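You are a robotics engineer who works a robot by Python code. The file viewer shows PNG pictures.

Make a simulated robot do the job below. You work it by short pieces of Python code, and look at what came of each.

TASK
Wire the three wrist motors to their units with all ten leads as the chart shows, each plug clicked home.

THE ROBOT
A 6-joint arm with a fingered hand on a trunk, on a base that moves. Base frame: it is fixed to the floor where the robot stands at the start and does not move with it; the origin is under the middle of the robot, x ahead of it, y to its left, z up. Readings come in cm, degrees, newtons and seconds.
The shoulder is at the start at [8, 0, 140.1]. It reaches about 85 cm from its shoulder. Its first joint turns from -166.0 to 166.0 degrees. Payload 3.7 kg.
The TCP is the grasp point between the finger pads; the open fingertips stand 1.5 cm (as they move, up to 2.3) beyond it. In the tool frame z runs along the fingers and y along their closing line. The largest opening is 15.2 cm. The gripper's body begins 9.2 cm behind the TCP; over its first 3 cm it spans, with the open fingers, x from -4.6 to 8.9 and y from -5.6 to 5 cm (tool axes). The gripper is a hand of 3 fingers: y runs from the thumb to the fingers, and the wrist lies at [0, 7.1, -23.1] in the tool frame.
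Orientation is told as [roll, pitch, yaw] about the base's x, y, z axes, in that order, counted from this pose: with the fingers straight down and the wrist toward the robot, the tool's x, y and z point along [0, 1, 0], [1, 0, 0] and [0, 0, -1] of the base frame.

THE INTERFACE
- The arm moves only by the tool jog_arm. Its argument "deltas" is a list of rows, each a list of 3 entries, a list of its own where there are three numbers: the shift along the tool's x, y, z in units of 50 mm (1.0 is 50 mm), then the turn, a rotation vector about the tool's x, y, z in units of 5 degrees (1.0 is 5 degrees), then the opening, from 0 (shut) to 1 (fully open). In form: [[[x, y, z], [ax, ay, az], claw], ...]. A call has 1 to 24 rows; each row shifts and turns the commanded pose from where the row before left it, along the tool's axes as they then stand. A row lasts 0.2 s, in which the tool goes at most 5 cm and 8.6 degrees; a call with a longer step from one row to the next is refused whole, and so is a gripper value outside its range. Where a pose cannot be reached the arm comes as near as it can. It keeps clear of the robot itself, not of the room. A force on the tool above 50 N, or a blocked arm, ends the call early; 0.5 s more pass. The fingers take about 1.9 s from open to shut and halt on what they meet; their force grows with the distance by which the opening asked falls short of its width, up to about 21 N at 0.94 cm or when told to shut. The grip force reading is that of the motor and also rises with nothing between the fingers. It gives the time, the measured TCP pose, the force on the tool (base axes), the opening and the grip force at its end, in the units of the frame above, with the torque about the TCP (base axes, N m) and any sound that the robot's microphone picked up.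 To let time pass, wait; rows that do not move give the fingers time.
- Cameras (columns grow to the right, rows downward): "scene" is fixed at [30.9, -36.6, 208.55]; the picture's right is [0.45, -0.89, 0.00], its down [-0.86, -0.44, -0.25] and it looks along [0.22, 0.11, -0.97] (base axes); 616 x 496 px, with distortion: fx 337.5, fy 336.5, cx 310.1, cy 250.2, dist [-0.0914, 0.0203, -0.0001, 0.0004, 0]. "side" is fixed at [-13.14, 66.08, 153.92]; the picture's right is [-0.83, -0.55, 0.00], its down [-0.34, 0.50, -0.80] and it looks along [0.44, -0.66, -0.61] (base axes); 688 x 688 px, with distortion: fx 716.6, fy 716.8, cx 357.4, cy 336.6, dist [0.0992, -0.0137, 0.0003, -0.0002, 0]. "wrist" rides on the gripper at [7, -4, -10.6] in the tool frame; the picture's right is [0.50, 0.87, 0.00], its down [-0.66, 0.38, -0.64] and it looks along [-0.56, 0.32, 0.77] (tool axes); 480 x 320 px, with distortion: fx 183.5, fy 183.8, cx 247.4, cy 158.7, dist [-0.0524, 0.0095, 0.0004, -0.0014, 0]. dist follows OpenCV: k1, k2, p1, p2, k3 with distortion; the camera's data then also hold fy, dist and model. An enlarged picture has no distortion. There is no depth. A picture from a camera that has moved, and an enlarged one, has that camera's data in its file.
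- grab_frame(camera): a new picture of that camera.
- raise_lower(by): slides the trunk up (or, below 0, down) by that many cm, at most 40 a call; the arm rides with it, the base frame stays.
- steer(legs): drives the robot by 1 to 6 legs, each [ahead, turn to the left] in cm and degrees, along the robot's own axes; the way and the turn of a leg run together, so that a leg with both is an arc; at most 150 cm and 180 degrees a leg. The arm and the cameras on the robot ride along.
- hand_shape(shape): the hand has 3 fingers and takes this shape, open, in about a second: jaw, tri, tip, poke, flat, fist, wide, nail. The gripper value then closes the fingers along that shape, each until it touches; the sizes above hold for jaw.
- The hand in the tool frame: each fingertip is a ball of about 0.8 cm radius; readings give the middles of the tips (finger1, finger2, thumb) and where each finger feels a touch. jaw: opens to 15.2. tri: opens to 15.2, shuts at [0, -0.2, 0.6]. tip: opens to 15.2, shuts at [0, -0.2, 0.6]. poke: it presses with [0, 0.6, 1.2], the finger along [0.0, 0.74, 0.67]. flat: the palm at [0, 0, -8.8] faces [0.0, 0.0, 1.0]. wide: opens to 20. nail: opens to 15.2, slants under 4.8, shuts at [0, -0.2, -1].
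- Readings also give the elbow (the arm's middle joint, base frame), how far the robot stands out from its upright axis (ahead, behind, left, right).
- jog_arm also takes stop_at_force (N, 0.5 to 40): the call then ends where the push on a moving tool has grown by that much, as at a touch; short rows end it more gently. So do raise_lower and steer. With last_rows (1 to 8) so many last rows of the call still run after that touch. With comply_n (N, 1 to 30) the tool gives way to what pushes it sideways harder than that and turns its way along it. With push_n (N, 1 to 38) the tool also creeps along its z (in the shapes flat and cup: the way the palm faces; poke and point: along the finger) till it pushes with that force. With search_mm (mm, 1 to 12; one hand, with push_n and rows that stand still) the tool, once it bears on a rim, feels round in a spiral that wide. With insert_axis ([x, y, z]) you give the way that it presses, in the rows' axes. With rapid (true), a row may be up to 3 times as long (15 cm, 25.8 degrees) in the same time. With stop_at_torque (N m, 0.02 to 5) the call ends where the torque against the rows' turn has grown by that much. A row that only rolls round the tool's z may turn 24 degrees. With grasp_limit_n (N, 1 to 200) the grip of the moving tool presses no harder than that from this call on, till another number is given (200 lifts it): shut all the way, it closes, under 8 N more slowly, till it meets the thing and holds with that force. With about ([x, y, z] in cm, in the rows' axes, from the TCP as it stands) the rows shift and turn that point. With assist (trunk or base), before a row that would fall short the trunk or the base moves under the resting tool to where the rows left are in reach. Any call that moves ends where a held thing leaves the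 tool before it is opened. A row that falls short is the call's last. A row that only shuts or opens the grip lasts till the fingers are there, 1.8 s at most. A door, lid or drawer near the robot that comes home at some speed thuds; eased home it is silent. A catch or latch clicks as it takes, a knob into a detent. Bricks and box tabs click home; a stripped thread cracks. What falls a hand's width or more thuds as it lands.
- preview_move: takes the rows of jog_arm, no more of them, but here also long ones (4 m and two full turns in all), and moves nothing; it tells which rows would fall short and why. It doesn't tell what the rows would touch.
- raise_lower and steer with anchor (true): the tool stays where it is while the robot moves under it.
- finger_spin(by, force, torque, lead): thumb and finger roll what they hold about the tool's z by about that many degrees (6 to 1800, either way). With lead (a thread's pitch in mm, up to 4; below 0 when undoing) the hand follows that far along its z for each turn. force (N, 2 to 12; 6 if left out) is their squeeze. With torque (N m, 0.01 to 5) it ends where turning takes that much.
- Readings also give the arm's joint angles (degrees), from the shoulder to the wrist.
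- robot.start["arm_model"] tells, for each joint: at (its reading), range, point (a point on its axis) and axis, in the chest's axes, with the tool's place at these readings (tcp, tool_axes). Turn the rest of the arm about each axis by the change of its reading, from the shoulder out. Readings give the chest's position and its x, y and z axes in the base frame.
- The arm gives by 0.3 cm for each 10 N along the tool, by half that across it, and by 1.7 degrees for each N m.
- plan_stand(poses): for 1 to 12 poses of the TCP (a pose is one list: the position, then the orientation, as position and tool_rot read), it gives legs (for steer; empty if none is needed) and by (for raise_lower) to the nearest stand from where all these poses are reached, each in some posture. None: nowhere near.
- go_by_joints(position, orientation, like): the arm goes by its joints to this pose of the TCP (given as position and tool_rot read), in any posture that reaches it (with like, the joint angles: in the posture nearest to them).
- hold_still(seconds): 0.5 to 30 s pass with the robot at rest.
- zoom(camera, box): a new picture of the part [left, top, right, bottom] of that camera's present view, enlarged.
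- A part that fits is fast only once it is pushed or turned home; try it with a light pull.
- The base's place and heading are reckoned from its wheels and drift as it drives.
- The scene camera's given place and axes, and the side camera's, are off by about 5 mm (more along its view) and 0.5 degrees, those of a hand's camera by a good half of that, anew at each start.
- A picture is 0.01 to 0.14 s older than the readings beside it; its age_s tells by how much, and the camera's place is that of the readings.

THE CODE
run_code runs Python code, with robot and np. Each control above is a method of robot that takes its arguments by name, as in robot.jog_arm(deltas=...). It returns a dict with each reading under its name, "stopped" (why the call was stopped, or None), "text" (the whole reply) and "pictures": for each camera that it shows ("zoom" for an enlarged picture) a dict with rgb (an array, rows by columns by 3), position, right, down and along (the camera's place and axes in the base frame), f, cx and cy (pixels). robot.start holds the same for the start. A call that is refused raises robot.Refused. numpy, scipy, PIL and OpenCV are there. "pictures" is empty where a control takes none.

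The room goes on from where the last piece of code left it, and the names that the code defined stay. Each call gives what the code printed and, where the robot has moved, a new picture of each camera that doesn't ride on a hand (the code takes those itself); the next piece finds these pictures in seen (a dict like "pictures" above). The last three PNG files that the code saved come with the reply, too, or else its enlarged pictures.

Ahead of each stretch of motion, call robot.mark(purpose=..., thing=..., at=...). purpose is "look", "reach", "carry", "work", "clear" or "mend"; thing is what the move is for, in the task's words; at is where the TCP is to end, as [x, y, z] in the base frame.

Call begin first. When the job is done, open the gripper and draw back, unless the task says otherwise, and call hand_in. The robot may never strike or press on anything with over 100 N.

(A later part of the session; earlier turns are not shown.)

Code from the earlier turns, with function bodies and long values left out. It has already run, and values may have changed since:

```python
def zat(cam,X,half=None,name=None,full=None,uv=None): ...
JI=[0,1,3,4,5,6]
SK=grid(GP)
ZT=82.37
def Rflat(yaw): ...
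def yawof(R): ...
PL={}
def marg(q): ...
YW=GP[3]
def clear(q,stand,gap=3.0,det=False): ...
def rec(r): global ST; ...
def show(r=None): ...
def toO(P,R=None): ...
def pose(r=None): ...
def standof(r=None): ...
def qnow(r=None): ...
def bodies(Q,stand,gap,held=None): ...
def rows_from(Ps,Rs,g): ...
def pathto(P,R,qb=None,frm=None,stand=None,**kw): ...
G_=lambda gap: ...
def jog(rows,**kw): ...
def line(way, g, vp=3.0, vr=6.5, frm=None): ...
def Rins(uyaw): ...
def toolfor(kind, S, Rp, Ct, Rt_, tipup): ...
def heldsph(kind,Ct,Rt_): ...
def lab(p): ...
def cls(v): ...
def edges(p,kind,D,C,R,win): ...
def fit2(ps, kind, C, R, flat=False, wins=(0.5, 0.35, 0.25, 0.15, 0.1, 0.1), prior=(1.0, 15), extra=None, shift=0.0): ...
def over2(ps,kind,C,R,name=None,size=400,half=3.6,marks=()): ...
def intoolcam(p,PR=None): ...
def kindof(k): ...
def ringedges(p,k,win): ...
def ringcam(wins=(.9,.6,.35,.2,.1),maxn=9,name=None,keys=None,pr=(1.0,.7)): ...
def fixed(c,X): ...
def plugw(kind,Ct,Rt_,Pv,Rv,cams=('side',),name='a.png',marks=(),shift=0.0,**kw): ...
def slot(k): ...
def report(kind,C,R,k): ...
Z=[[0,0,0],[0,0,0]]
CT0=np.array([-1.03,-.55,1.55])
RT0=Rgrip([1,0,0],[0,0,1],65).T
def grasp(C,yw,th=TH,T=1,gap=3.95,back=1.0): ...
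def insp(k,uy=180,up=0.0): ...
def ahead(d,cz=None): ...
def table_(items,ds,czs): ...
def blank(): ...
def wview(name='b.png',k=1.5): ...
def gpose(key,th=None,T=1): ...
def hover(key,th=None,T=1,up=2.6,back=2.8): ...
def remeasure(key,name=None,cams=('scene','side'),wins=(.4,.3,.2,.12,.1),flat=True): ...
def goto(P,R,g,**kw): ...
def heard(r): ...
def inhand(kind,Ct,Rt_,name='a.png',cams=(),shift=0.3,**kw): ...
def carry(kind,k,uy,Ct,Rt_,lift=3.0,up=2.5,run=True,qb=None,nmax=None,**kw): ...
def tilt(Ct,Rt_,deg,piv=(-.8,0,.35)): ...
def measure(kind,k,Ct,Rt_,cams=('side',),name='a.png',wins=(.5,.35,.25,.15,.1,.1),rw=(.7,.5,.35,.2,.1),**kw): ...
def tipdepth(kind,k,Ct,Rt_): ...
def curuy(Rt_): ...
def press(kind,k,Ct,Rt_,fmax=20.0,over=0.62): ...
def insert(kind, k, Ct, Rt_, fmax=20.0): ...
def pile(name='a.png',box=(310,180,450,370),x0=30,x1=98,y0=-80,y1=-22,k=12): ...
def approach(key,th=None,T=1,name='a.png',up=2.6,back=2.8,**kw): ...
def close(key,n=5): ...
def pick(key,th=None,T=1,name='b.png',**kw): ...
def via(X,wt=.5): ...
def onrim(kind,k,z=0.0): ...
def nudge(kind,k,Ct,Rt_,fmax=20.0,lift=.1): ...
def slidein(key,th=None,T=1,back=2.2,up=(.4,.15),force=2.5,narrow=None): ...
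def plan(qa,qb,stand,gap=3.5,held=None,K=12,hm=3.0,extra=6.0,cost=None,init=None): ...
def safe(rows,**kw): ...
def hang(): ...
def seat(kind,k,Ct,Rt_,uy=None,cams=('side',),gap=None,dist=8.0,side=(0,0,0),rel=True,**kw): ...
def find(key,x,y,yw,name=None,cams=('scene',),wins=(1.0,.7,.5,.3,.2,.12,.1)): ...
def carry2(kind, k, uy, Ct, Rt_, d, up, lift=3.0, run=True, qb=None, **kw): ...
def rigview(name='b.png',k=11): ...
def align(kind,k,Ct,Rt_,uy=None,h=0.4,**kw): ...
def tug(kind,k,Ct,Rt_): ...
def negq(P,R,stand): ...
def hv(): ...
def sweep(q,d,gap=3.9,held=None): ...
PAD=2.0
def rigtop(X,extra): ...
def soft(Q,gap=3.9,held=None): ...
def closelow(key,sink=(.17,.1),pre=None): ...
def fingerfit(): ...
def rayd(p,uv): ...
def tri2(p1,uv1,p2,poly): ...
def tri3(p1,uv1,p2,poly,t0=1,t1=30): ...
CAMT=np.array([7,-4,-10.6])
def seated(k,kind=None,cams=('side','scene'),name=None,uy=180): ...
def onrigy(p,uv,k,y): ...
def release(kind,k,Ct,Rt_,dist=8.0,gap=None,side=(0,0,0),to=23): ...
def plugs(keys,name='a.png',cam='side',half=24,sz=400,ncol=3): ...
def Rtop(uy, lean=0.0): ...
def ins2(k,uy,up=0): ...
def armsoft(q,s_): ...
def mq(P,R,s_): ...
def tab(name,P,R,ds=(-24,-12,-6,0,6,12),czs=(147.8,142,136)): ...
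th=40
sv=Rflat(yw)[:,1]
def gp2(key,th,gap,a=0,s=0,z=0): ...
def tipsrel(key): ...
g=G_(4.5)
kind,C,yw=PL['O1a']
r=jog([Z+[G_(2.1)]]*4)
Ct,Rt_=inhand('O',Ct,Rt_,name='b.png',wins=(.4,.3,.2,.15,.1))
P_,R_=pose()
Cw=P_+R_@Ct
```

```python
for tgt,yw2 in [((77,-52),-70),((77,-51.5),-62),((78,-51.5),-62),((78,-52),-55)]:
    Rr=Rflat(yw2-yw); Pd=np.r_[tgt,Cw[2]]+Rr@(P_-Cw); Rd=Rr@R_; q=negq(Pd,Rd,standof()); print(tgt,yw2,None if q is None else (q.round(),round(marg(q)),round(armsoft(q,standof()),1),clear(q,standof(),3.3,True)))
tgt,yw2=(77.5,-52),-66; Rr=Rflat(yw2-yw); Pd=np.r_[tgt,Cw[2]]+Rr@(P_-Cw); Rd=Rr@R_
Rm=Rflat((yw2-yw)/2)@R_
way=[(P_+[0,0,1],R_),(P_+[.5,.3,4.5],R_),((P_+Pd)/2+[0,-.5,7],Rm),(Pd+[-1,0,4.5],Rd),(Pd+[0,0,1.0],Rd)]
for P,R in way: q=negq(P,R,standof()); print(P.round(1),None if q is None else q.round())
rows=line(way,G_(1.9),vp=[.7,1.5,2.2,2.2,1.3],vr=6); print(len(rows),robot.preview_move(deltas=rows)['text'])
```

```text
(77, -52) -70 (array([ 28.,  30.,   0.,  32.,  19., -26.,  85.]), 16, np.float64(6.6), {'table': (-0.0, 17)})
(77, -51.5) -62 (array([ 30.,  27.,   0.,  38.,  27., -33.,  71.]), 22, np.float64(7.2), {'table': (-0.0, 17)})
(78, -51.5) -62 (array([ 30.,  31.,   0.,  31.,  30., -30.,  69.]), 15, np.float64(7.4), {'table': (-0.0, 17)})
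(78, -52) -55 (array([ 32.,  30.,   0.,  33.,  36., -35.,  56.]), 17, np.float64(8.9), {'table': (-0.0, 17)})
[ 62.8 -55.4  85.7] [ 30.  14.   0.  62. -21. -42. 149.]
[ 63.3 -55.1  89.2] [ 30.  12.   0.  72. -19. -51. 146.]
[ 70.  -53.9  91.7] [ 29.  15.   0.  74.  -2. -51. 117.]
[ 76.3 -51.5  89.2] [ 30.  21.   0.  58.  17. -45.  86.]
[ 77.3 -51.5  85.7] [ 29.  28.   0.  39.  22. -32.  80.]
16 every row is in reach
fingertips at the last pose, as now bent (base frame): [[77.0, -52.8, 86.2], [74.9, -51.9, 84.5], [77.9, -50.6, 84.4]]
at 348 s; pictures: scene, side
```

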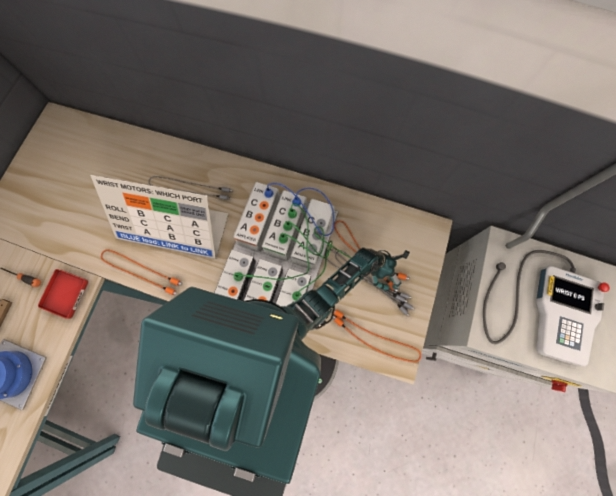

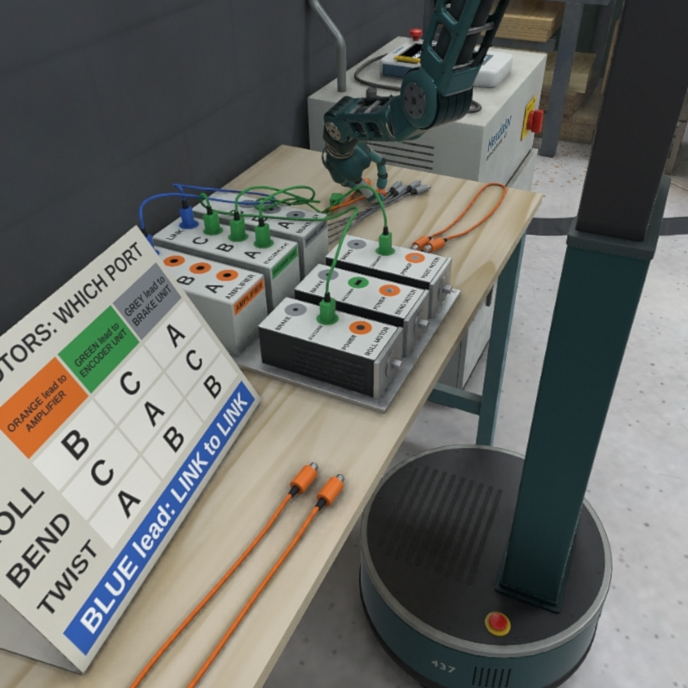

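```python
robot.mark(purpose='mend',thing='orange lead lying over the green one',at=toO(Pd).tolist())
r=safe(rows); show(); print(r.get('touch'),heard(r))
Ct,Rt_=inhand('O',Ct,Rt_,name='b.png',wins=(.4,.3,.2,.15,.1)); wview('c.png',1.5); zat('side',np.array([72,-46,84.]),half=60,name='a.png');
P_,R_=pose(); print(P_+R_@Ct,(R_@Rt_)[:,0])
```

```text
t 351.6 P [76.56, -51.66, 85.41] rot [36.4, -18.4, -132.5] F [-0.8, -0.1, -1.1] M [-0.03, -0.01, -0.02] gap 2.17 6.2 stop None
[None, [-1.21, 0.36, 0.47], [-0.19, -1.3, 0.59]] []
in hand [-0.34 -0.17  1.43] (0.011, 108, 115, [115], []) theta 46.2 side -1.7 roll -0.7 tips(a,s,u) [[0.31, -0.05, 1.84], [-1.01, -1.52, 0.38], [-0.9, 1.72, 0.18]]
[ 77.58 -51.98  84.37] [ 0.43 -0.9  -0.1 ]
at 352 s; pictures: scene, side, b.png, c.png, a.png
```

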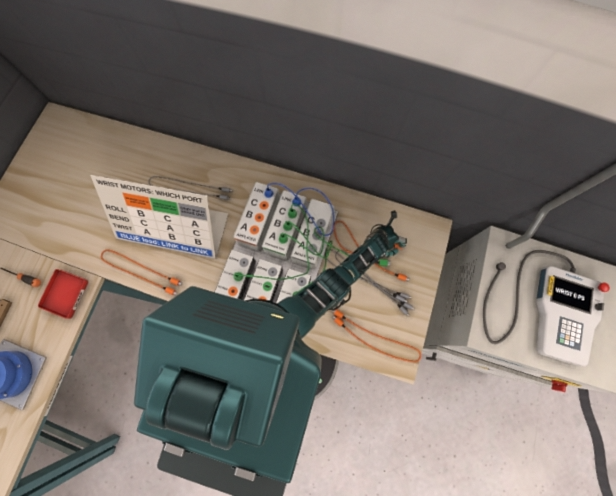

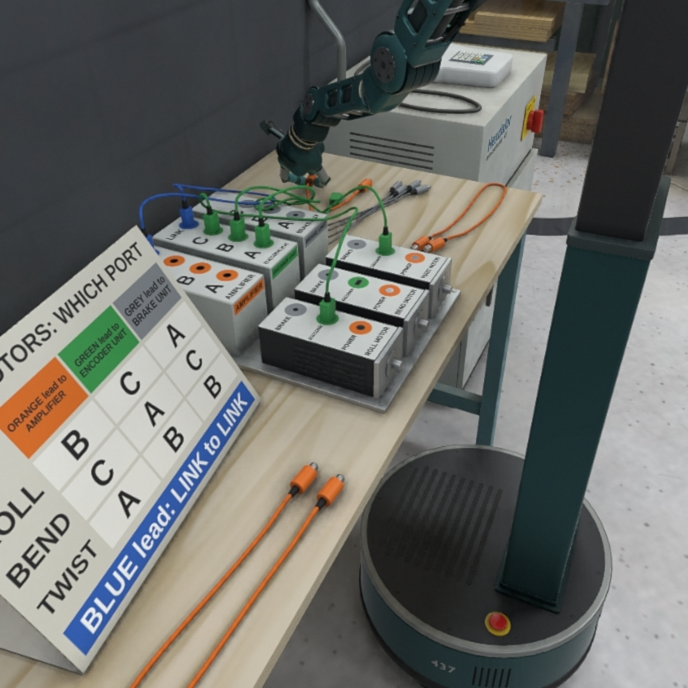

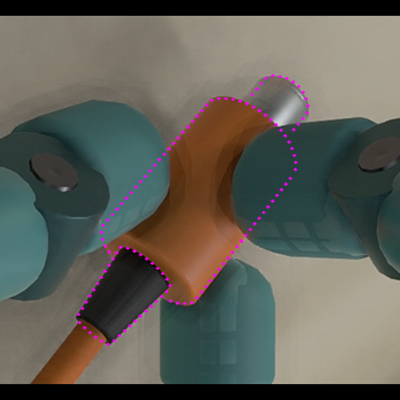

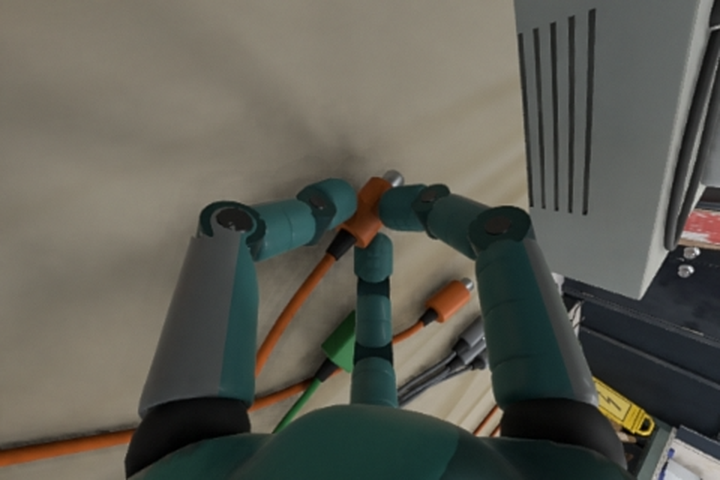

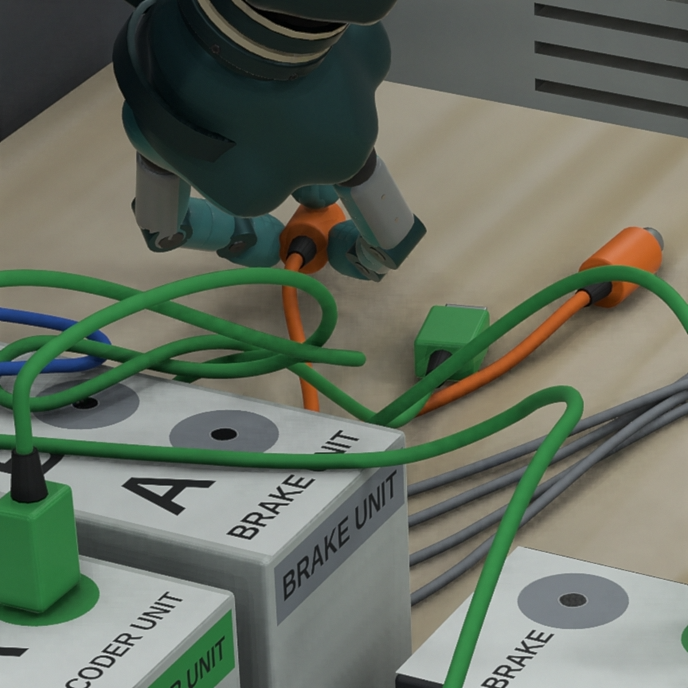

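```python
r=jog(line([(P_-[0,0,1.15],R_)],G_(1.9),vp=.2),stop_at_force=2.5); P_,R_=pose(); print(P_+R_@Ct,r['force'])
PL['O1a']=('O',np.r_[(P_+R_@Ct)[:2],ZT+1.03],yawof(R_@Rt_))
th=46; Ph,Rh=hover('G1b',th,1,3.4,2.0)
robot.mark(purpose='reach',thing='green lead',at=toO(gpose('G1b',th)[0]).tolist())
rows=line([(P_+[0,0,.3],R_)],G_(3.3),vp=.15)+line([(P_+[0,0,3.6],R_),((P_+Ph)/2+[0,0,2.3],R_),(Ph,Rh)],[G_(3.5),G_(3.9),G_(3.9)],vp=[1.2,2.2,1.8],frm=(P_+[0,0,.3],R_))
r=safe(rows); show(); print(heard(r))
remeasure('G1b','b.png',cams=('wrist',),wins=(1.0,.7,.5,.3,.2,.12,.1)); wview('c.png',2); pile('a.png');
```

```text
[ 77.59 -51.84  83.26] [-0.3, 0.0, 1.4]
t 355.9 P [66.63, -47.66, 88.25] rot [41.7, -21.4, -145.7] F [0.6, 0.4, 0.7] M [0.01, 0.01, -0.03] gap 3.88 0.1 stop None
[]
G1b moved [1.07 0.33 0.  ] yaw -77.4 -> -109.8 (0.033, 24, 34, [34], [])
at 356 s; pictures: scene, side, b.png, c.png, a.png
```

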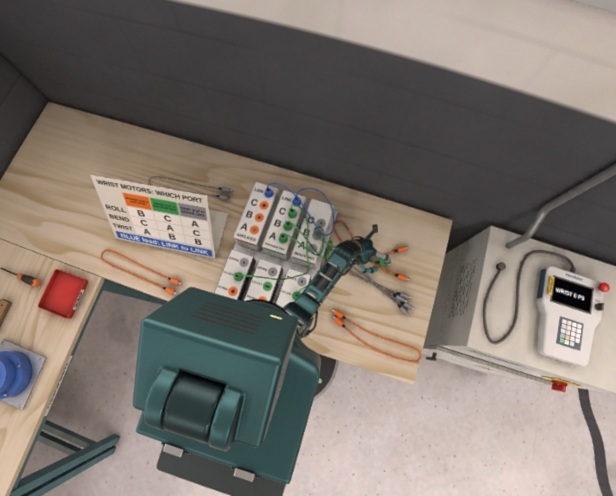

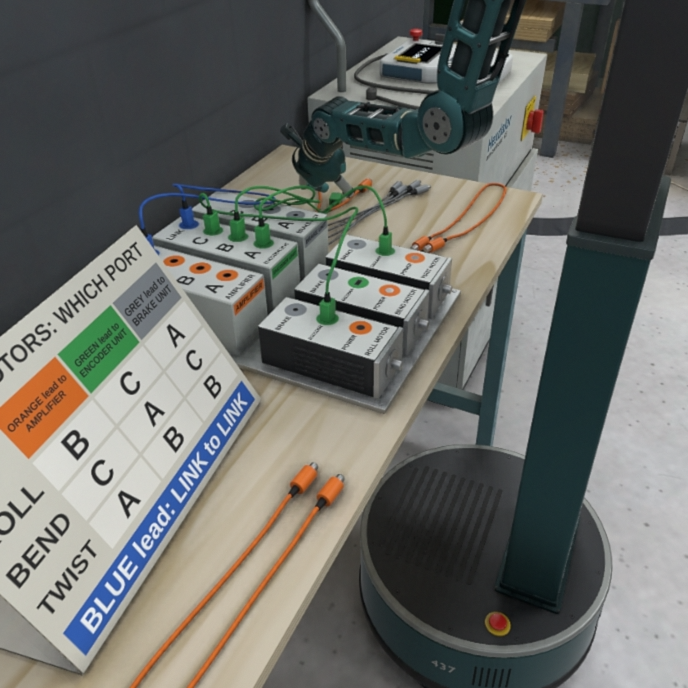

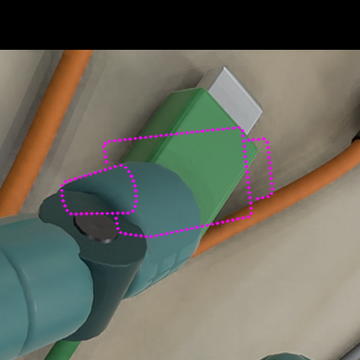

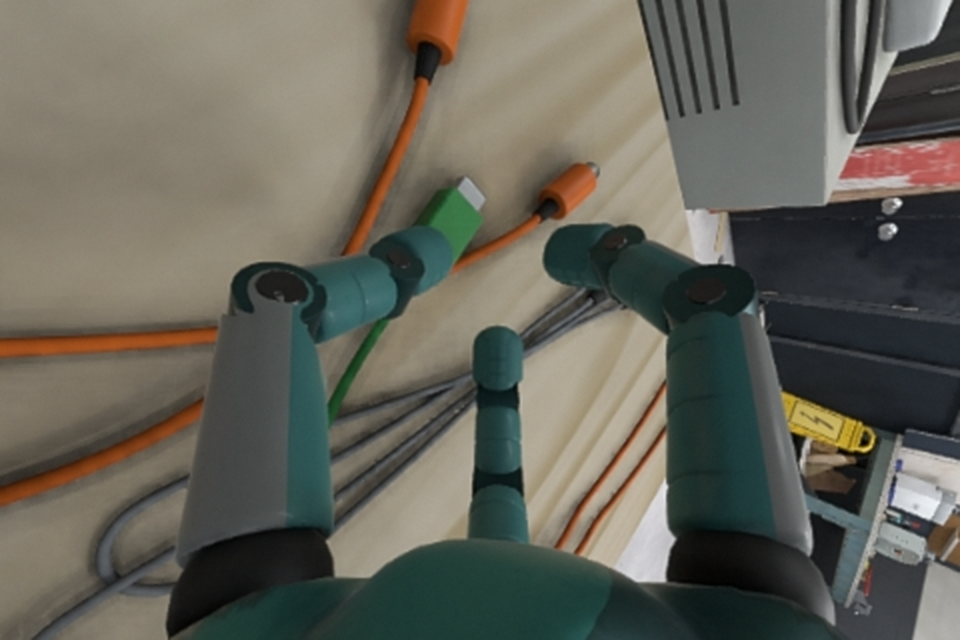

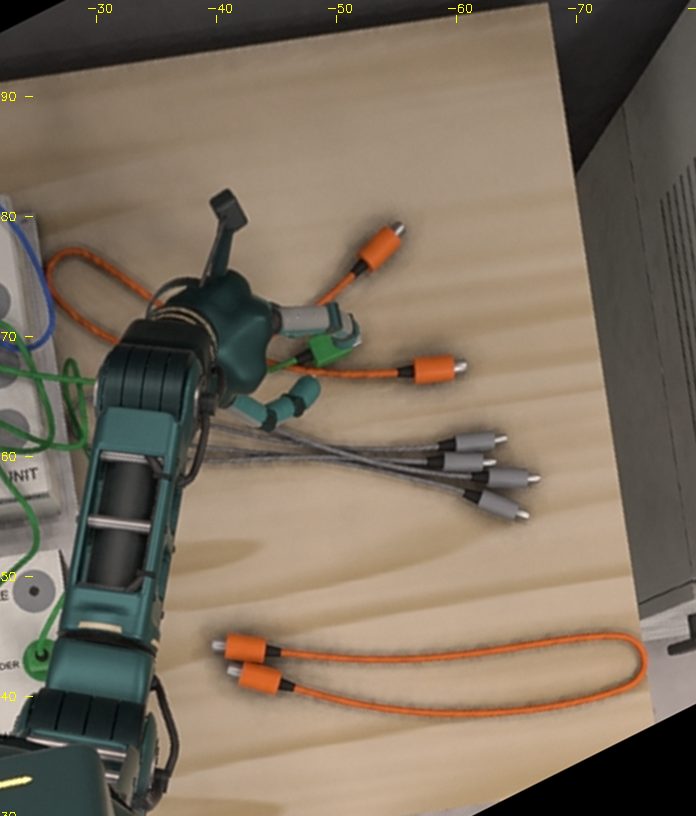

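```python
find('G1b',69.1,-49.6,-66,'a.png',cams=('scene','side'),wins=(.5,.3,.2,.12,.1)); remeasure('G1b','b.png',cams=('wrist',),wins=(.5,.3,.2,.12,.1)); print(PL['G1b'])
zat('scene',PL['G1b'][1],half=26,name='c.png');
```

```text
G1b moved [-0.01  0.19  0.  ] yaw -66.0 -> -67.1 (0.013, 210, 242, [130, 112], [[0.0, 0.0]])
G1b moved [ 0.14 -0.09  0.  ] yaw -67.1 -> -67.5 (0.009, 103, 107, [107], [])
('G', array([ 69.23, -49.5 ,  83.17]), -67.52424497967756)
at 356 s; pictures: a.png, b.png, c.png
```

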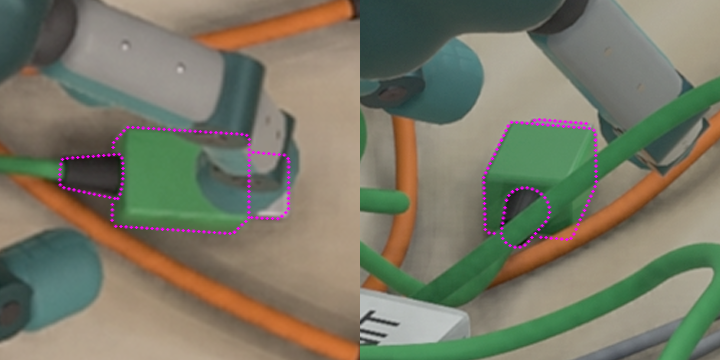

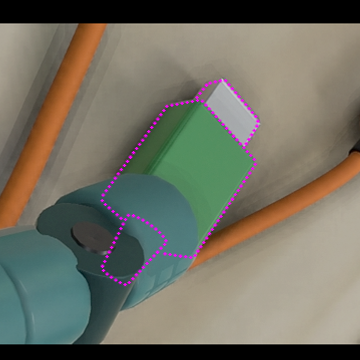

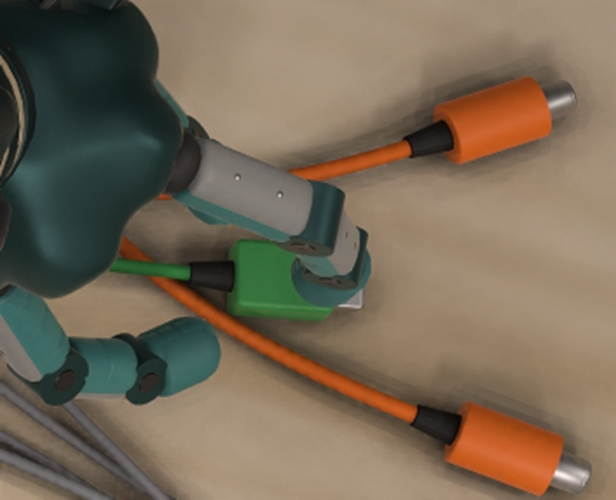

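```python
th=46; g=G_(3.9)
r=safe(line([gp2('G1b',th,3.9,2.5,.1,1.6),gp2('G1b',th,3.9,2.8,.1,.45)],g,vp=[1.5,.6]))
r=jog(line([gp2('G1b',th,3.9,2.7,.1,.03),gp2('G1b',th,3.9,.9,-.3,.03),gp2('G1b',th,3.9,-.1,-.3,.03)],g,vp=[.2,.4,.4]),stop_at_force=2.5); print(tipsrel('G1b'),r['force'],r.get('touch'))
remeasure('G1b','b.png',cams=('wrist',),wins=(.5,.3,.2,.12,.1)); print(tipsrel('G1b')); wview('c.png',2)
```

```text
[[1.65, -0.3, 4.29], [-1.3, -2.71, 1.32], [-1.24, 2.13, 1.19]] [0.3, -1.0, 1.7] None
G1b moved [ 0.04 -0.49  0.  ] yaw -67.5 -> -60.3 (0.021, 114, 141, [141], [])
[[1.15, -0.3, 4.29], [-2.08, -2.32, 1.32], [-1.41, 2.48, 1.19]]
at 360 s; pictures: scene, side, b.png, c.png
```

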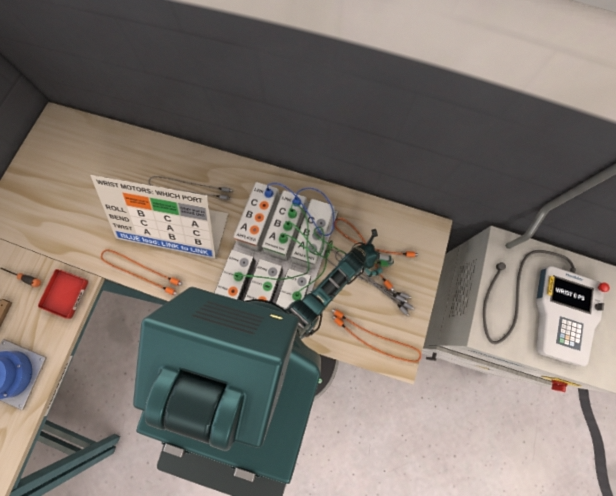

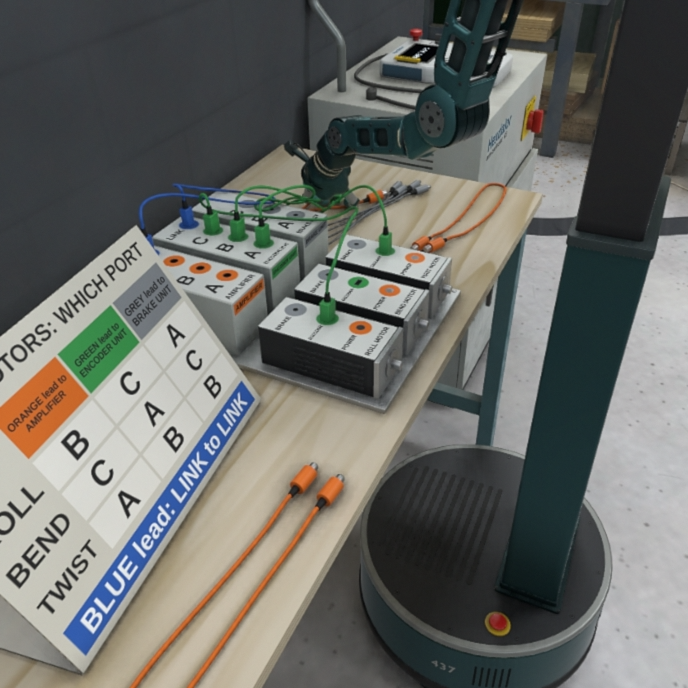

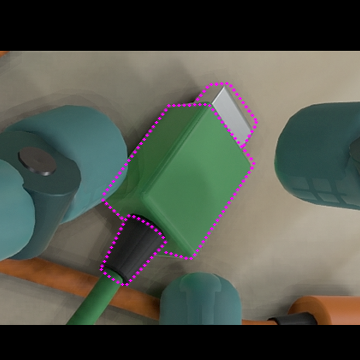

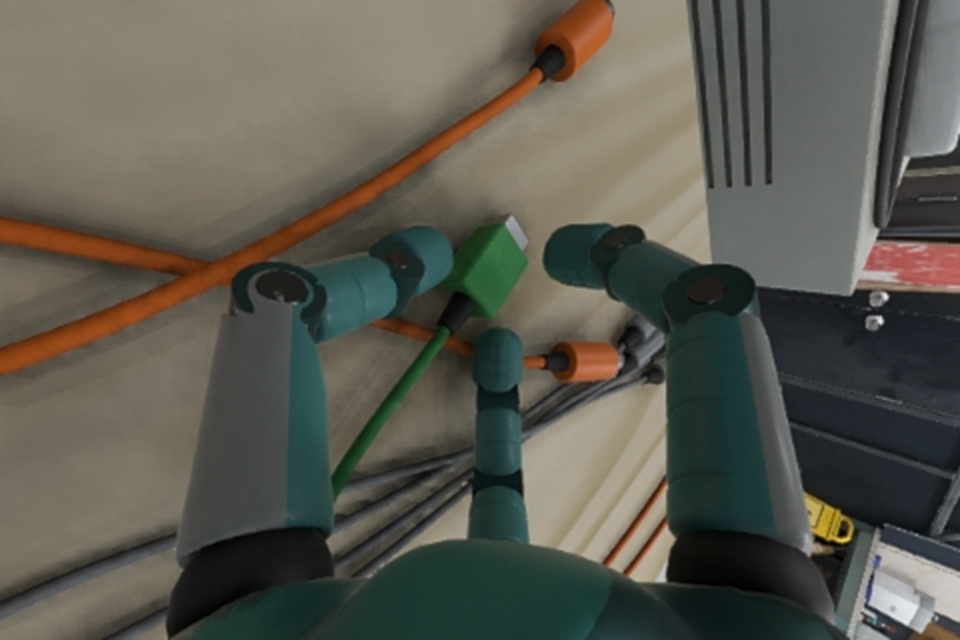

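```python
r=jog(line([gp2('G1b',th,3.9,.05,0,.05),gp2('G1b',th,3.9,.05,0,-.35)],g,vp=[.3,.13],vr=3),stop_at_force=2.5); print(tipsrel('G1b'),r['force'],r.get('touch'))
remeasure('G1b','b.png',cams=('wrist',),wins=(.5,.3,.2,.12,.1)); print(tipsrel('G1b')); wview('c.png',1.5)
```

```text
STOPPED: stopped in row 4: the force on the tool changed by as much as was asked; the commanded pose now lies on the row's line, as far along as the tool got
[[1.38, -0.16, 4.18], [-1.59, -2.45, 1.07], [-1.37, 2.44, 1.09]] [-0.1, -1.2, 1.4] None
G1b moved [-0.05  0.21  0.  ] yaw -60.3 -> -60.6 (0.018, 113, 139, [139], [])
[[1.6, -0.21, 4.18], [-1.36, -2.52, 1.07], [-1.17, 2.38, 1.09]]
at 361 s; pictures: scene, side, b.png, c.png
```

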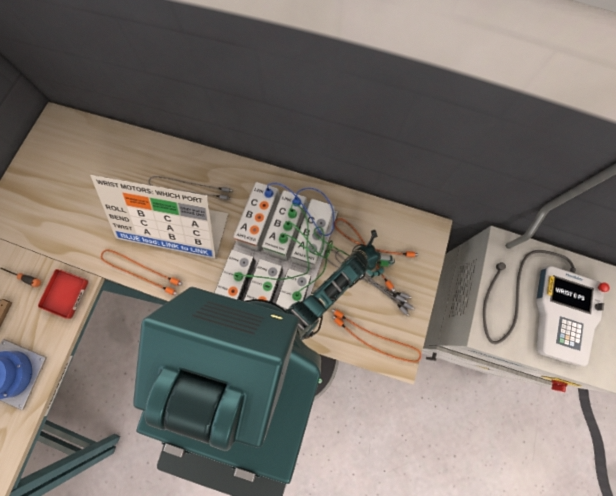

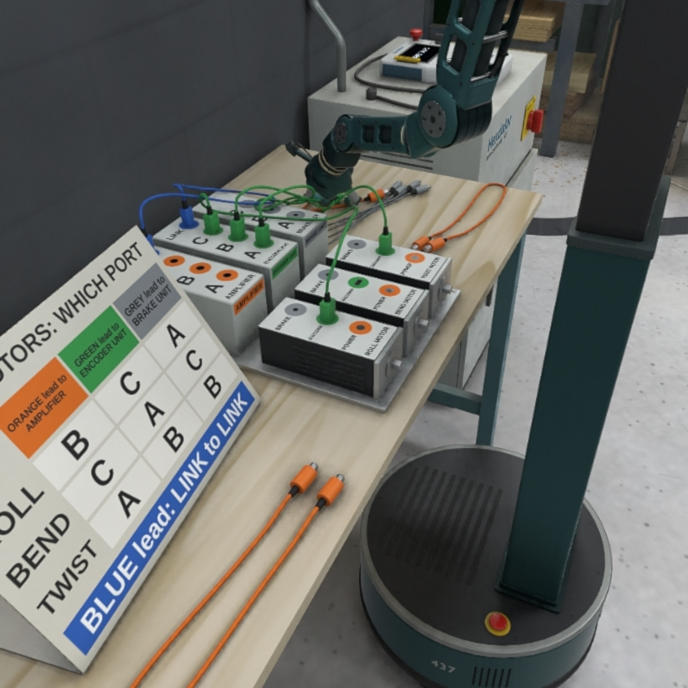

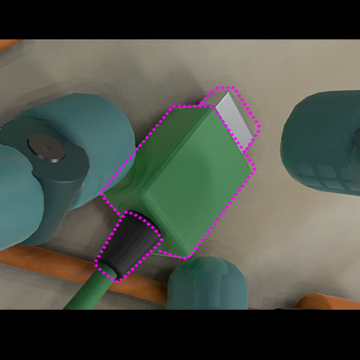

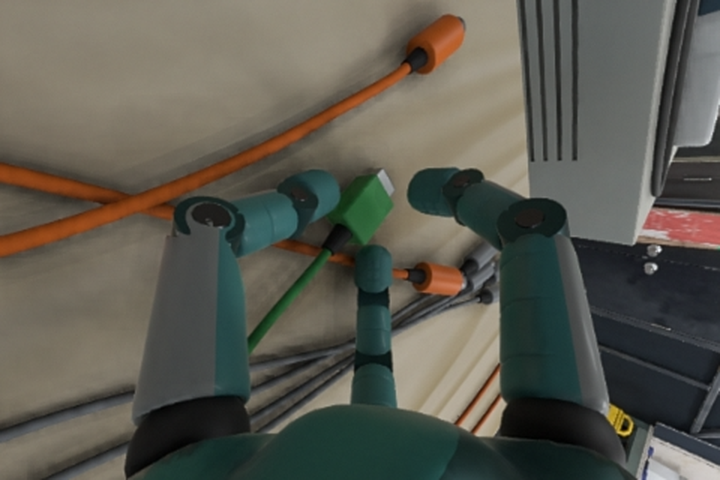

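```python
Ct,Rt_=close('G1b'); Ct,Rt_=inhand('G',Ct+[0,0,-.1],Rt_,name='b.png',wins=(.4,.3,.2,.15,.1))
for d in (-12,-16,-20,-24):
    s_=ahead(d); P,R=toolfor('G',SK['bend_enc'],Rins(YW+180),Ct,Rt_,0); print(d,mq(P,R,s_),negq(P,R,s_).round(),mq(P+[0,0,8],R,s_))
print(qnow().round())
```

```text
gap 1.7 17.6 F [-0.25, -0.63, 1.31] [[0.02, 0.0, 1.27], [-1.46, 0.54, 0.64], [-0.35, -1.56, 0.6]] [[0.26, 0.25, 0.48], [-1.71, 0.96, 0.59], [0.03, -1.96, 0.58]]
in hand [-0.71 -0.25  1.87] (0.015, 91, 112, [112], []) theta 57.0 side -1.8 roll 1.9 tips(a,s,u) [[-0.57, 0.12, 1.67], [-1.26, -1.5, 0.53], [-1.14, 1.9, 0.46]]
-12  18/ 17/14 [-57. -16.   0. 109. -61. -97. -56.]  10/ 24/19
-16  25/ 17/14 [-49. -12.   0. 106. -61. -89. -61.]  17/ 24/19
-20  31/ 17/14 [-42.  -7.   0. 101. -60. -84. -64.]  22/ 25/19
-24  36/ 17/14 [-37.  -2.   0.  96. -59. -79. -67.]  27/ 25/19
[ 28.   7.   0.  67.  15. -35.  83.]
at 363 s; pictures: scene, side, b.png
```

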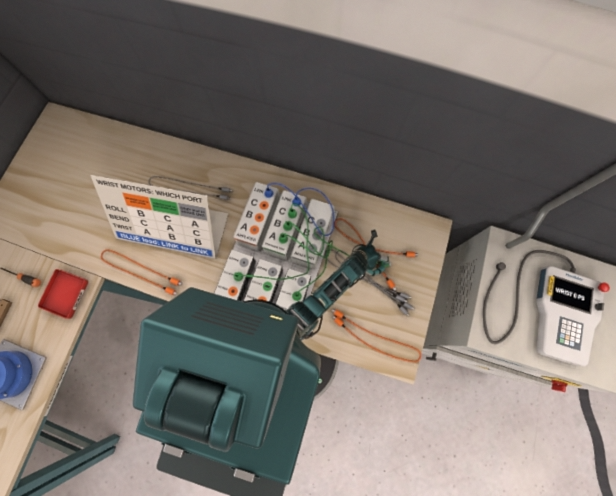

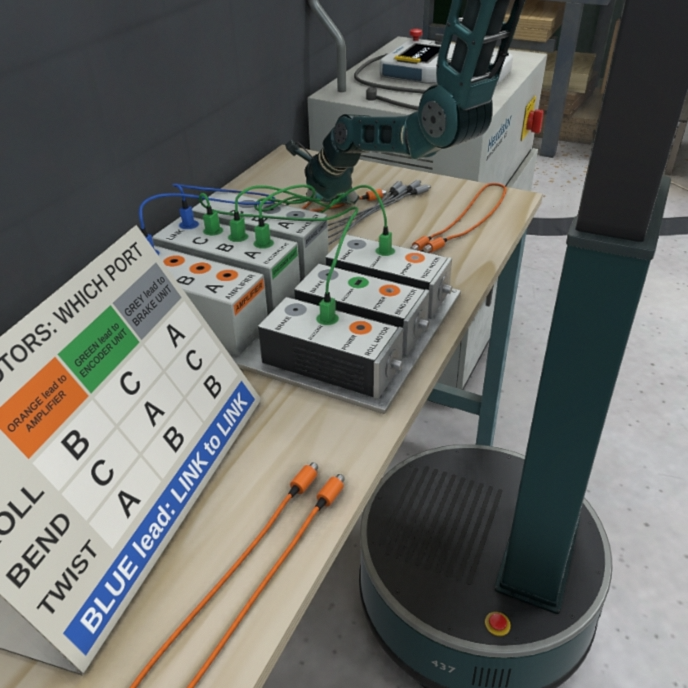

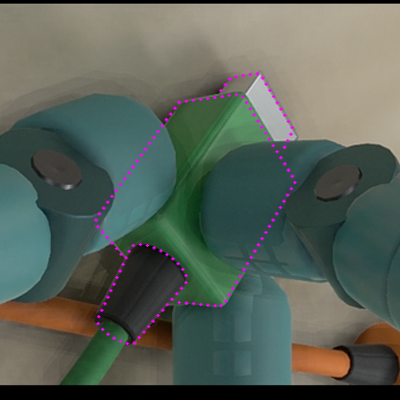

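```python
Cx,Rx=tilt(CT0,RT0,-10)
for k,uys in [('bend_enc',(180,)),('twist_brake',(200,225,250,270,300,315)),('bend_brake',(225,250,270,315)),('brkB',(200,225,250,270)),('brkC',(200,225,250,270)),('twist_pow',(180,200,)),('bend_pow',(180,))]:
    for uy in uys: tab('%s %d'%(k,uy),*ins2(k,uy),ds=(-24,-18,-12,-6,0),czs=(147.8,141))
for key in ['Y1a','Y1b']:
    for t_ in (44,50): tab('%s %d'%(key,t_),*gpose(key,t_),ds=(-24,-18,-12,-6,0),czs=(147.8,141,135))
blank()
```

```text
bend_enc 180     34/ 16/14  26/ 16/14  15/ 16/14   1/ 16/14     --     |  27/ 16/14  19/ 16/14   9/ 16/14     --         --    
twist_brake 200  39/ 15/10   4/ 15/10 -31/ 15/10 -63/ 15/10 -73/ 15/10 |  35/ 15/10   4/ 15/10 -33/ 15/10 -69/ 15/10 -70/ 15/10
twist_brake 225     --       1/ 15/ 9  -8/ 15/ 9 -26/ 15/ 9  -4/ 15/ 9 |     --         --         --     -29/ 15/ 9  -3/ 15/ 9
twist_brake 250  31/ 17/10  31/ 17/10  33/ 17/10  13/ 17/10   8/ 16/ 9 |  17/ 16/10  18/ 15/10  21/ 15/10  13/ 14/ 9   7/ 14/ 8
twist_brake 270  43/ 18/10  37/ 18/10  31/ 17/10  25/ 16/ 9  16/ 16/ 8 |  34/ 17/10  30/ 15/ 9  25/ 14/ 9  18/ 13/ 8  10/ 12/ 7
twist_brake 300     --      21/ 18/ 9  13/ 18/ 9   7/ 16/ 8   1/ 15/ 7 |  18/ 18/ 9  12/ 16/ 8   6/ 14/ 7   1/ 12/ 6     --    
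twist_brake 315     --         --       7/ 17/ 9   0/ 16/ 8     --     |     --       6/ 17/ 8     --         --         --    
bend_brake 225   32/ 14/ 8  18/ 14/ 8 -15/ 14/ 8 -44/ 14/ 8 -36/ 14/ 8 |  30/ 14/ 8  18/ 14/ 8 -17/ 14/ 8 -48/ 14/ 8 -31/ 14/ 8
bend_brake 250   16/ 12/ 5  15/ 12/ 5  10/ 12/ 5 -23/ 12/ 5 -52/ 12/ 5 |   2/ 12/ 5   1/ 12/ 5   3/ 12/ 5 -25/ 12/ 5 -57/ 12/ 5
bend_brake 270   38/ 12/ 4  34/ 12/ 4  34/ 12/ 4  13/ 12/ 4 -16/ 12/ 4 |  23/ 12/ 4  21/ 12/ 4  21/ 11/ 4  14/ 11/ 4 -17/ 11/ 4
bend_brake 315      --      10/ 12/ 2  17/ 12/ 2  13/ 12/ 2  10/ 12/ 2 |     --      15/ 12/ 2  10/ 11/ 2   7/  9/ 2   4/  9/ 1
brkB 200         47/ 14/ 6  62/ 14/ 6  52/ 13/ 6  32/ 13/ 6  -4/ 13/ 6 |  55/ 13/ 6  52/ 12/ 5  39/ 12/ 5  28/ 12/ 5   1/ 12/ 5
brkB 225            --         --         --         --         --     |   3/ 15/ 7   4/ 13/ 6   4/ 13/ 5   1/ 12/ 5     --    
brkB 250            --      34/ 18/10  27/ 17/ 9  25/ 16/ 8  26/ 15/ 7 |  28/ 18/10  17/ 16/ 8  13/ 14/ 6  12/ 12/ 5  13/ 10/ 4
brkB 270            --         --      32/ 20/12  38/ 18/10  33/ 15/ 8 |     --      23/ 20/12  33/ 16/ 8  28/ 12/ 5  26/  9/ 3
brkC 200         24/ 15/ 7  51/ 14/ 7  61/ 14/ 6  50/ 13/ 6  26/ 13/ 6 |  46/ 14/ 6  54/ 12/ 5  50/ 11/ 4  37/ 11/ 4  26/ 10/ 3
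brkC 225            --         --         --         --         --     |     --       3/ 14/ 6   4/ 12/ 5   3/ 11/ 4   0/ 10/ 3
brkC 250            --         --      33/ 18/ 9  27/ 17/ 9  25/ 15/ 7 |     --      26/ 18/ 9  17/ 14/ 7  13/ 11/ 5  13/  9/ 3
brkC 270            --         --         --      36/ 20/11  37/ 16/ 9 |     --         --      29/ 19/11  32/ 14/ 6  28/ 10/ 3
twist_pow 180    -4/ 18/19 -24/ 18/19  -9/ 18/19     --         --     |  -5/ 18/19 -26/ 18/19  -9/ 18/19     --         --    
twist_pow 200   -25/ 19/19 -57/ 19/19 -71/ 19/19     --         --     | -26/ 19/19 -62/ 19/19 -68/ 19/19     --         --    
bend_pow 180     26/ 18/19  16/ 18/19   2/ 18/19     --         --     |  19/ 18/19   9/ 18/19     --         --         --    
Y1a 44              --         --         --      25/ 16/ 8  38/ 15/ 7 |     --         --      27/ 15/ 8  36/ 13/ 6  44/ 11/ 4 |     --      25/ 14/ 8  33/ 10/ 6  40/  7/ 4  47/  5/ 2
Y1a 50              --         --         --      10/ 15/ 6  26/ 14/ 5 |     --         --      19/ 14/ 6  29/ 12/ 5  38/ 10/ 3 |     --      19/ 14/ 6  29/ 10/ 5  36/  7/ 3  44/  5/ 1
Y1b 44              --         --       9/ 16/11  36/ 16/ 9  49/ 16/ 8 |     --      21/ 16/10  45/ 16/ 9  59/ 13/ 7  62/ 11/ 5 |  11/ 16/10  44/ 13/ 9  57/ 10/ 8  53/  7/ 5  49/  5/ 3
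Y1b 50              --         --         --      33/ 15/ 7  47/ 14/ 7 |     --      16/ 15/ 8  43/ 14/ 7  58/ 12/ 6  62/ 10/ 4 |   4/ 15/ 8  42/ 13/ 7  56/  9/ 6  59/  6/ 5  49/  5/ 2
at 363 s; pictures: a.png
```

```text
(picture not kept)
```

```python
def plancarry(kind,k,uy,Ct,Rt_,d,up,lift=4.0,extra=11,cz=None,**kw):
    s_=ahead(d,cz); h=Rflat(s_[2])[:,0]*d+[0,0,s_[3]-standof()[3]]; P_,R_=pose(); Pl=P_+[0,0,lift]; Pi,Ri=toolfor(kind,SK[k],Rins(YW+uy),Ct,Rt_,up)
    Ps,Rs,Q=pathto(Pi,Ri,qb=negq(Pi,Ri,s_),frm=(Pl+h,R_,qnow()),stand=s_,gap=1.5,held=heldsph(kind,Ct,Rt_),extra=extra,**kw)
    def sf(st_):
        P,R,X,rad,loc=bodies(Q,st_,1.5,heldsph(kind,Ct,Rt_)); dd=rigtop(X.reshape(-1,3),0).reshape(len(Q),-1)-rad+PAD; return dd[:,:7].min(1),dd[:,7:].min(1)
    print(np.c_[np.arange(len(Q)),Ps,Ps+Rs@CAMT,Q[:,JI],np.array(sf(s_)).T,np.array(sf(standof())).T][::2].round().astype(int))
    pre=line([(P_+[0,0,min(lift,.8)],R_),(Pl,R_)],0.0,vp=[.8,1.5]) if lift else []
    return pre,rows_from(Ps,Rs,0.0),Ps,Rs,Q
np.set_printoptions(linewidth=200)
pre,rows,Ps,Rs,Q=plancarry('G','bend_enc',180,Ct,Rt_,-13.5,9.0,extra=13)
```

```text
rows 35 len 48 arm clr 14.3 hand clr 3.9 margin 7.2 zmax 107 q [ 28.   4.   0.  79.  12. -45.  86.] [ -54.  -13.    0.  126.  -64. -103.  -76.]
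[[   0   56  -52   89   60  -44   99   28    4   79   12  -45   86    7    4    4    4]
 [   2   55  -51   91   59  -42  100   27    1   87   10  -52   80    7    3    5    3]
 [   4   55  -49   94   57  -38  102   24   -2   96    7  -61   70    8    2    6    2]
 [   6   54  -47   97   54  -35  103   22   -5  104    4  -70   61    9    2    7    2]
 [   8   53  -45   99   52  -32  104   18   -7  112    1  -78   52   11    2    8    2]
 [  10   52  -42  102   49  -30  105   15   -9  118   -3  -85   42   13    2   10    1]
 [  12   52  -40  104   46  -28  106   10  -11  124   -7  -92   32   15    2   11    1]
 [  14   51  -37  105   43  -27  106    5  -12  128  -12  -97   23   16    2   12    1]
 [  16   50  -35  106   40  -26  106    0  -13  131  -18 -100   13   17    2   12    2]
 [  18   49  -33  107   38  -26  106   -6  -14  133  -24 -103    3   18    2   13    1]
 [  20   48  -30  107   35  -26  106  -11  -15  135  -30 -105   -7   19    2   13    1]
 [  22   47  -28  107   34  -26  106  -17  -16  136  -36 -106  -17   20    2   14    1]
 [  24   46  -26  107   32  -26  107  -24  -16  136  -42 -107  -27   20    3   14    1]
 [  26   44  -24  107   31  -26  108  -30  -16  136  -47 -108  -37   21    3   14    0]
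 [  28   43  -21  107   31  -26  108  -36  -15  136  -52 -108  -47   22    3   14    0]
 [  30   42  -19  106   31  -26  109  -42  -15  134  -56 -107  -57   22    1   14    1]
 [  32   41  -18  105   31  -26  109  -48  -14  131  -60 -105  -66   21    0   14    0]
 [  34   39  -16  103   31  -25  110  -53  -13  127  -63 -103  -74   20    0   14    1]]
at 363 s; pictures: none, as the robot has not moved
```

```python
PAD=4.0
pre,rows,Ps,Rs,Q=plancarry('G','bend_enc',180,Ct,Rt_,-15.5,9.5,extra=15)
```

```text
rows 35 len 50 arm clr 14.5 hand clr 3.9 margin 7.6 zmax 109 q [ 28.   4.   0.  79.  12. -45.  86.] [ -50.  -11.    0.  125.  -63. -100.  -79.]
[[   0   54  -52   89   58  -45   99   28    4   79   12  -45   86    7    4    4    4]
 [   2   53  -51   92   56  -42  101   27    1   89   11  -53   78    8    4    5    3]
 [   4   52  -49   96   54  -39  104   26   -3  100   10  -64   68   10    4    7    3]
 [   6   52  -47   99   52  -36  106   24   -6  110    7  -73   58   12    4    8    4]
 [   8   51  -45  102   49  -33  107   21   -8  118    4  -81   48   14    4   10    3]
 [  10   50  -43  104   46  -31  108   17  -10  124    0  -88   39   16    4   11    3]
 [  12   49  -40  106   43  -29  108   13  -12  129   -4  -93   29   18    4   12    3]
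 [  14   49  -38  107   40  -27  108    8  -13  132  -10  -97   19   19    4   13    3]
 [  16   48  -36  108   38  -27  108    3  -14  135  -16 -100    9   20    5   13    3]
 [  18   47  -33  109   36  -26  108   -3  -15  137  -22 -103   -1   20    4   14    3]
 [  20   46  -31  109   34  -26  108   -9  -15  139  -28 -105  -11   21    4   14    3]
 [  22   45  -28  109   32  -27  108  -15  -15  139  -34 -106  -21   22    4   15    3]
 [  24   44  -26  109   31  -27  108  -21  -15  139  -40 -106  -31   22    4   15    3]
 [  26   43  -24  109   30  -27  109  -27  -15  139  -45 -107  -41   23    4   15    2]
 [  28   42  -21  108   30  -27  109  -33  -14  137  -50 -106  -51   23    4   15    1]
 [  30   41  -19  107   30  -26  110  -39  -13  135  -55 -105  -60   23    2   14    0]
 [  32   40  -18  106   31  -26  110  -44  -12  131  -59 -103  -69   22    1   14   -1]
 [  34   39  -16  104   31  -25  110  -49  -11  126  -62 -101  -77   21    0   13   -1]]
at 363 s; pictures: none, as the robot has not moved
```

```python
Pi,Ri=toolfor('G',SK['bend_enc'],Rins(YW+180),Ct,Rt_,-1.0)
robot.mark(purpose='carry',thing='green lead',at=toO(Pi).tolist())
r=safe(pre+rows[:6]); print(r.get('touch'),heard(r))
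r=rec(robot.steer(legs=[[-15.5,0]],stop_at_force=5)); show(); print(r.get('touch'),heard(r),standof())
Ct,Rt_=inhand('G',Ct,Rt_,name=None,wins=(.4,.3,.2,.15,.1))
zat('side',np.array([55,-32,97.]),half=130,name='a.png'); zat('scene',np.array([56,-32,97.]),half=95,name='b.png'); wview('c.png',1.5)
```

```text
[[-0.24, -0.23, 0.81], [-1.41, 0.56, 0.58], [-0.38, -1.45, 0.56]] []
t 369.7 P [50.85, -47.46, 98.82] rot [42.4, -41.9, -100.0] F [0.6, 0.3, -0.8] M [0.0, -0.05, -0.03] gap 1.64 15.1 stop None
[[-0.43, -0.23, 0.8], [-1.4, 0.54, 0.62], [-0.31, -1.51, 0.61]] [] (np.float64(3.6693238920421947), np.float64(-34.0095149022238), 10.620007230965921, np.float64(147.7101483131986))
in hand [-0.89 -0.37  1.9 ] (0.014, 95, 110, [110], []) theta 62.2 side -1.6 roll -0.2 tips(a,s,u) [[-0.93, 0.23, 1.63], [-1.22, -1.53, 0.57], [-1.12, 1.87, 0.63]]
at 370 s; pictures: scene, side, a.png, b.png, c.png
```

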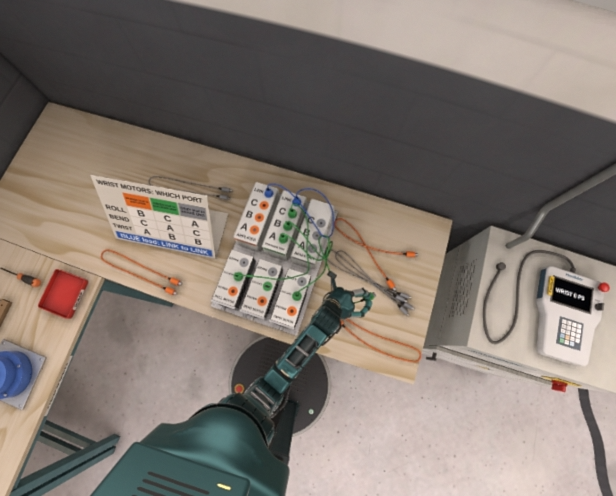

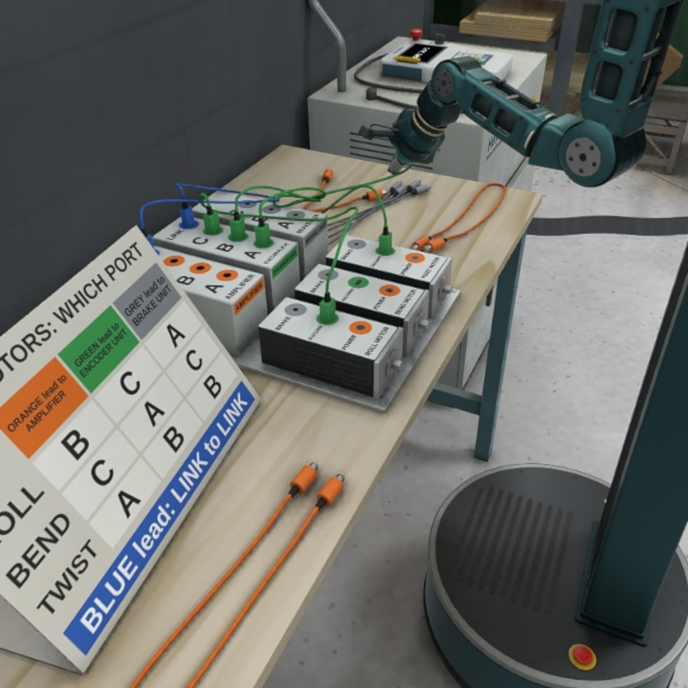

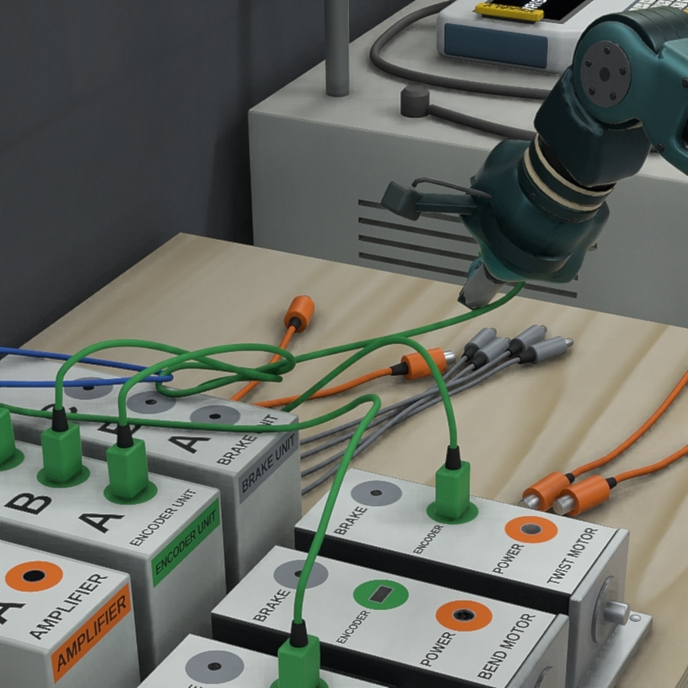

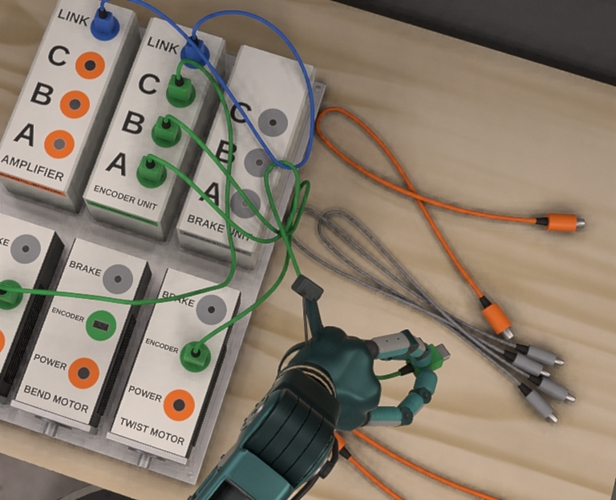

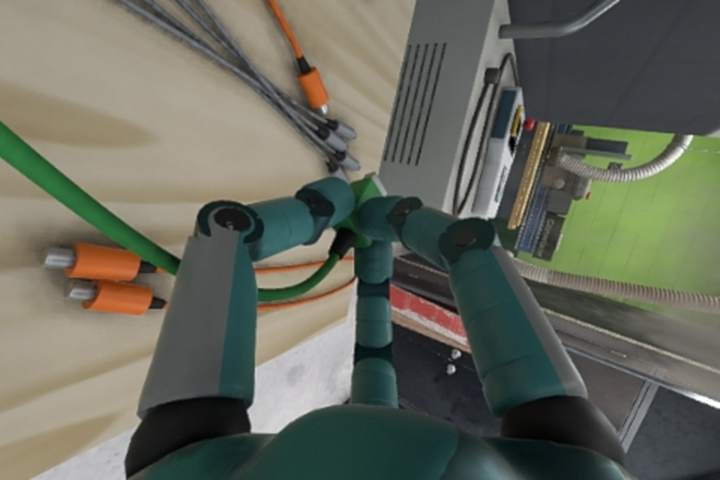

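```python
Pi,Ri=toolfor('G',SK['bend_enc'],Rins(YW+180),Ct,Rt_,9.0)
Ps,Rs,Q=pathto(Pi,Ri,qb=negq(Pi,Ri,standof()),gap=1.5,held=heldsph('G',Ct,Rt_),extra=15); print(np.c_[Ps,Ps+Rs@CAMT,Q[:,JI]][::3].round().astype(int))
rows=rows_from(Ps,Rs,0.0)
r=safe(rows[:15]); show(); print(r.get('touch'),heard(r))
zat('side',np.array([52,-26,100.]),half=130,name='a.png'); zat('scene',np.array([54,-26,97.]),half=95,name='b.png'); wview('c.png',1.5)
```

```text
rows 30 len 39 arm clr 19.7 hand clr 9.0 margin 7.3 zmax 109 q [ 24.  -5.   0. 110.   8. -74.  58.] [ -47.   -7.    0.  124.  -60. -104.  -84.]
[[  52  -47   99   52  -36  106   24   -5  110    8  -74   58]
 [  51  -45  102   48  -33  107   21   -8  118    4  -83   45]
 [  50  -41  105   44  -30  108   16  -10  127    0  -92   30]
 [  49  -38  107   40  -28  108   11  -12  132   -8  -98   14]
 [  48  -35  108   37  -27  108    4  -13  136  -16 -101   -2]
 [  47  -31  109   34  -27  108   -4  -14  138  -25 -104  -17]
 [  45  -28  109   32  -28  109  -13  -14  139  -34 -106  -32]
 [  44  -24  108   31  -28  109  -22  -13  139  -42 -108  -47]
 [  42  -21  108   31  -27  110  -32  -11  137  -50 -108  -62]
 [  40  -18  106   31  -26  111  -41   -9  131  -56 -106  -75]
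 [  39  -16  103   32  -24  111  -47   -7  124  -60 -104  -84]]
t 373.1 P [45.81, -31.56, 108.53] rot [-41.0, -47.9, 49.9] F [0.2, 0.7, -0.6] M [0.01, -0.04, -0.04] gap 1.59 15.0 stop None
[[-0.43, -0.18, 0.69], [-1.32, 0.51, 0.63], [-0.34, -1.46, 0.6]] []
at 373 s; pictures: scene, side, a.png, b.png, c.png
```

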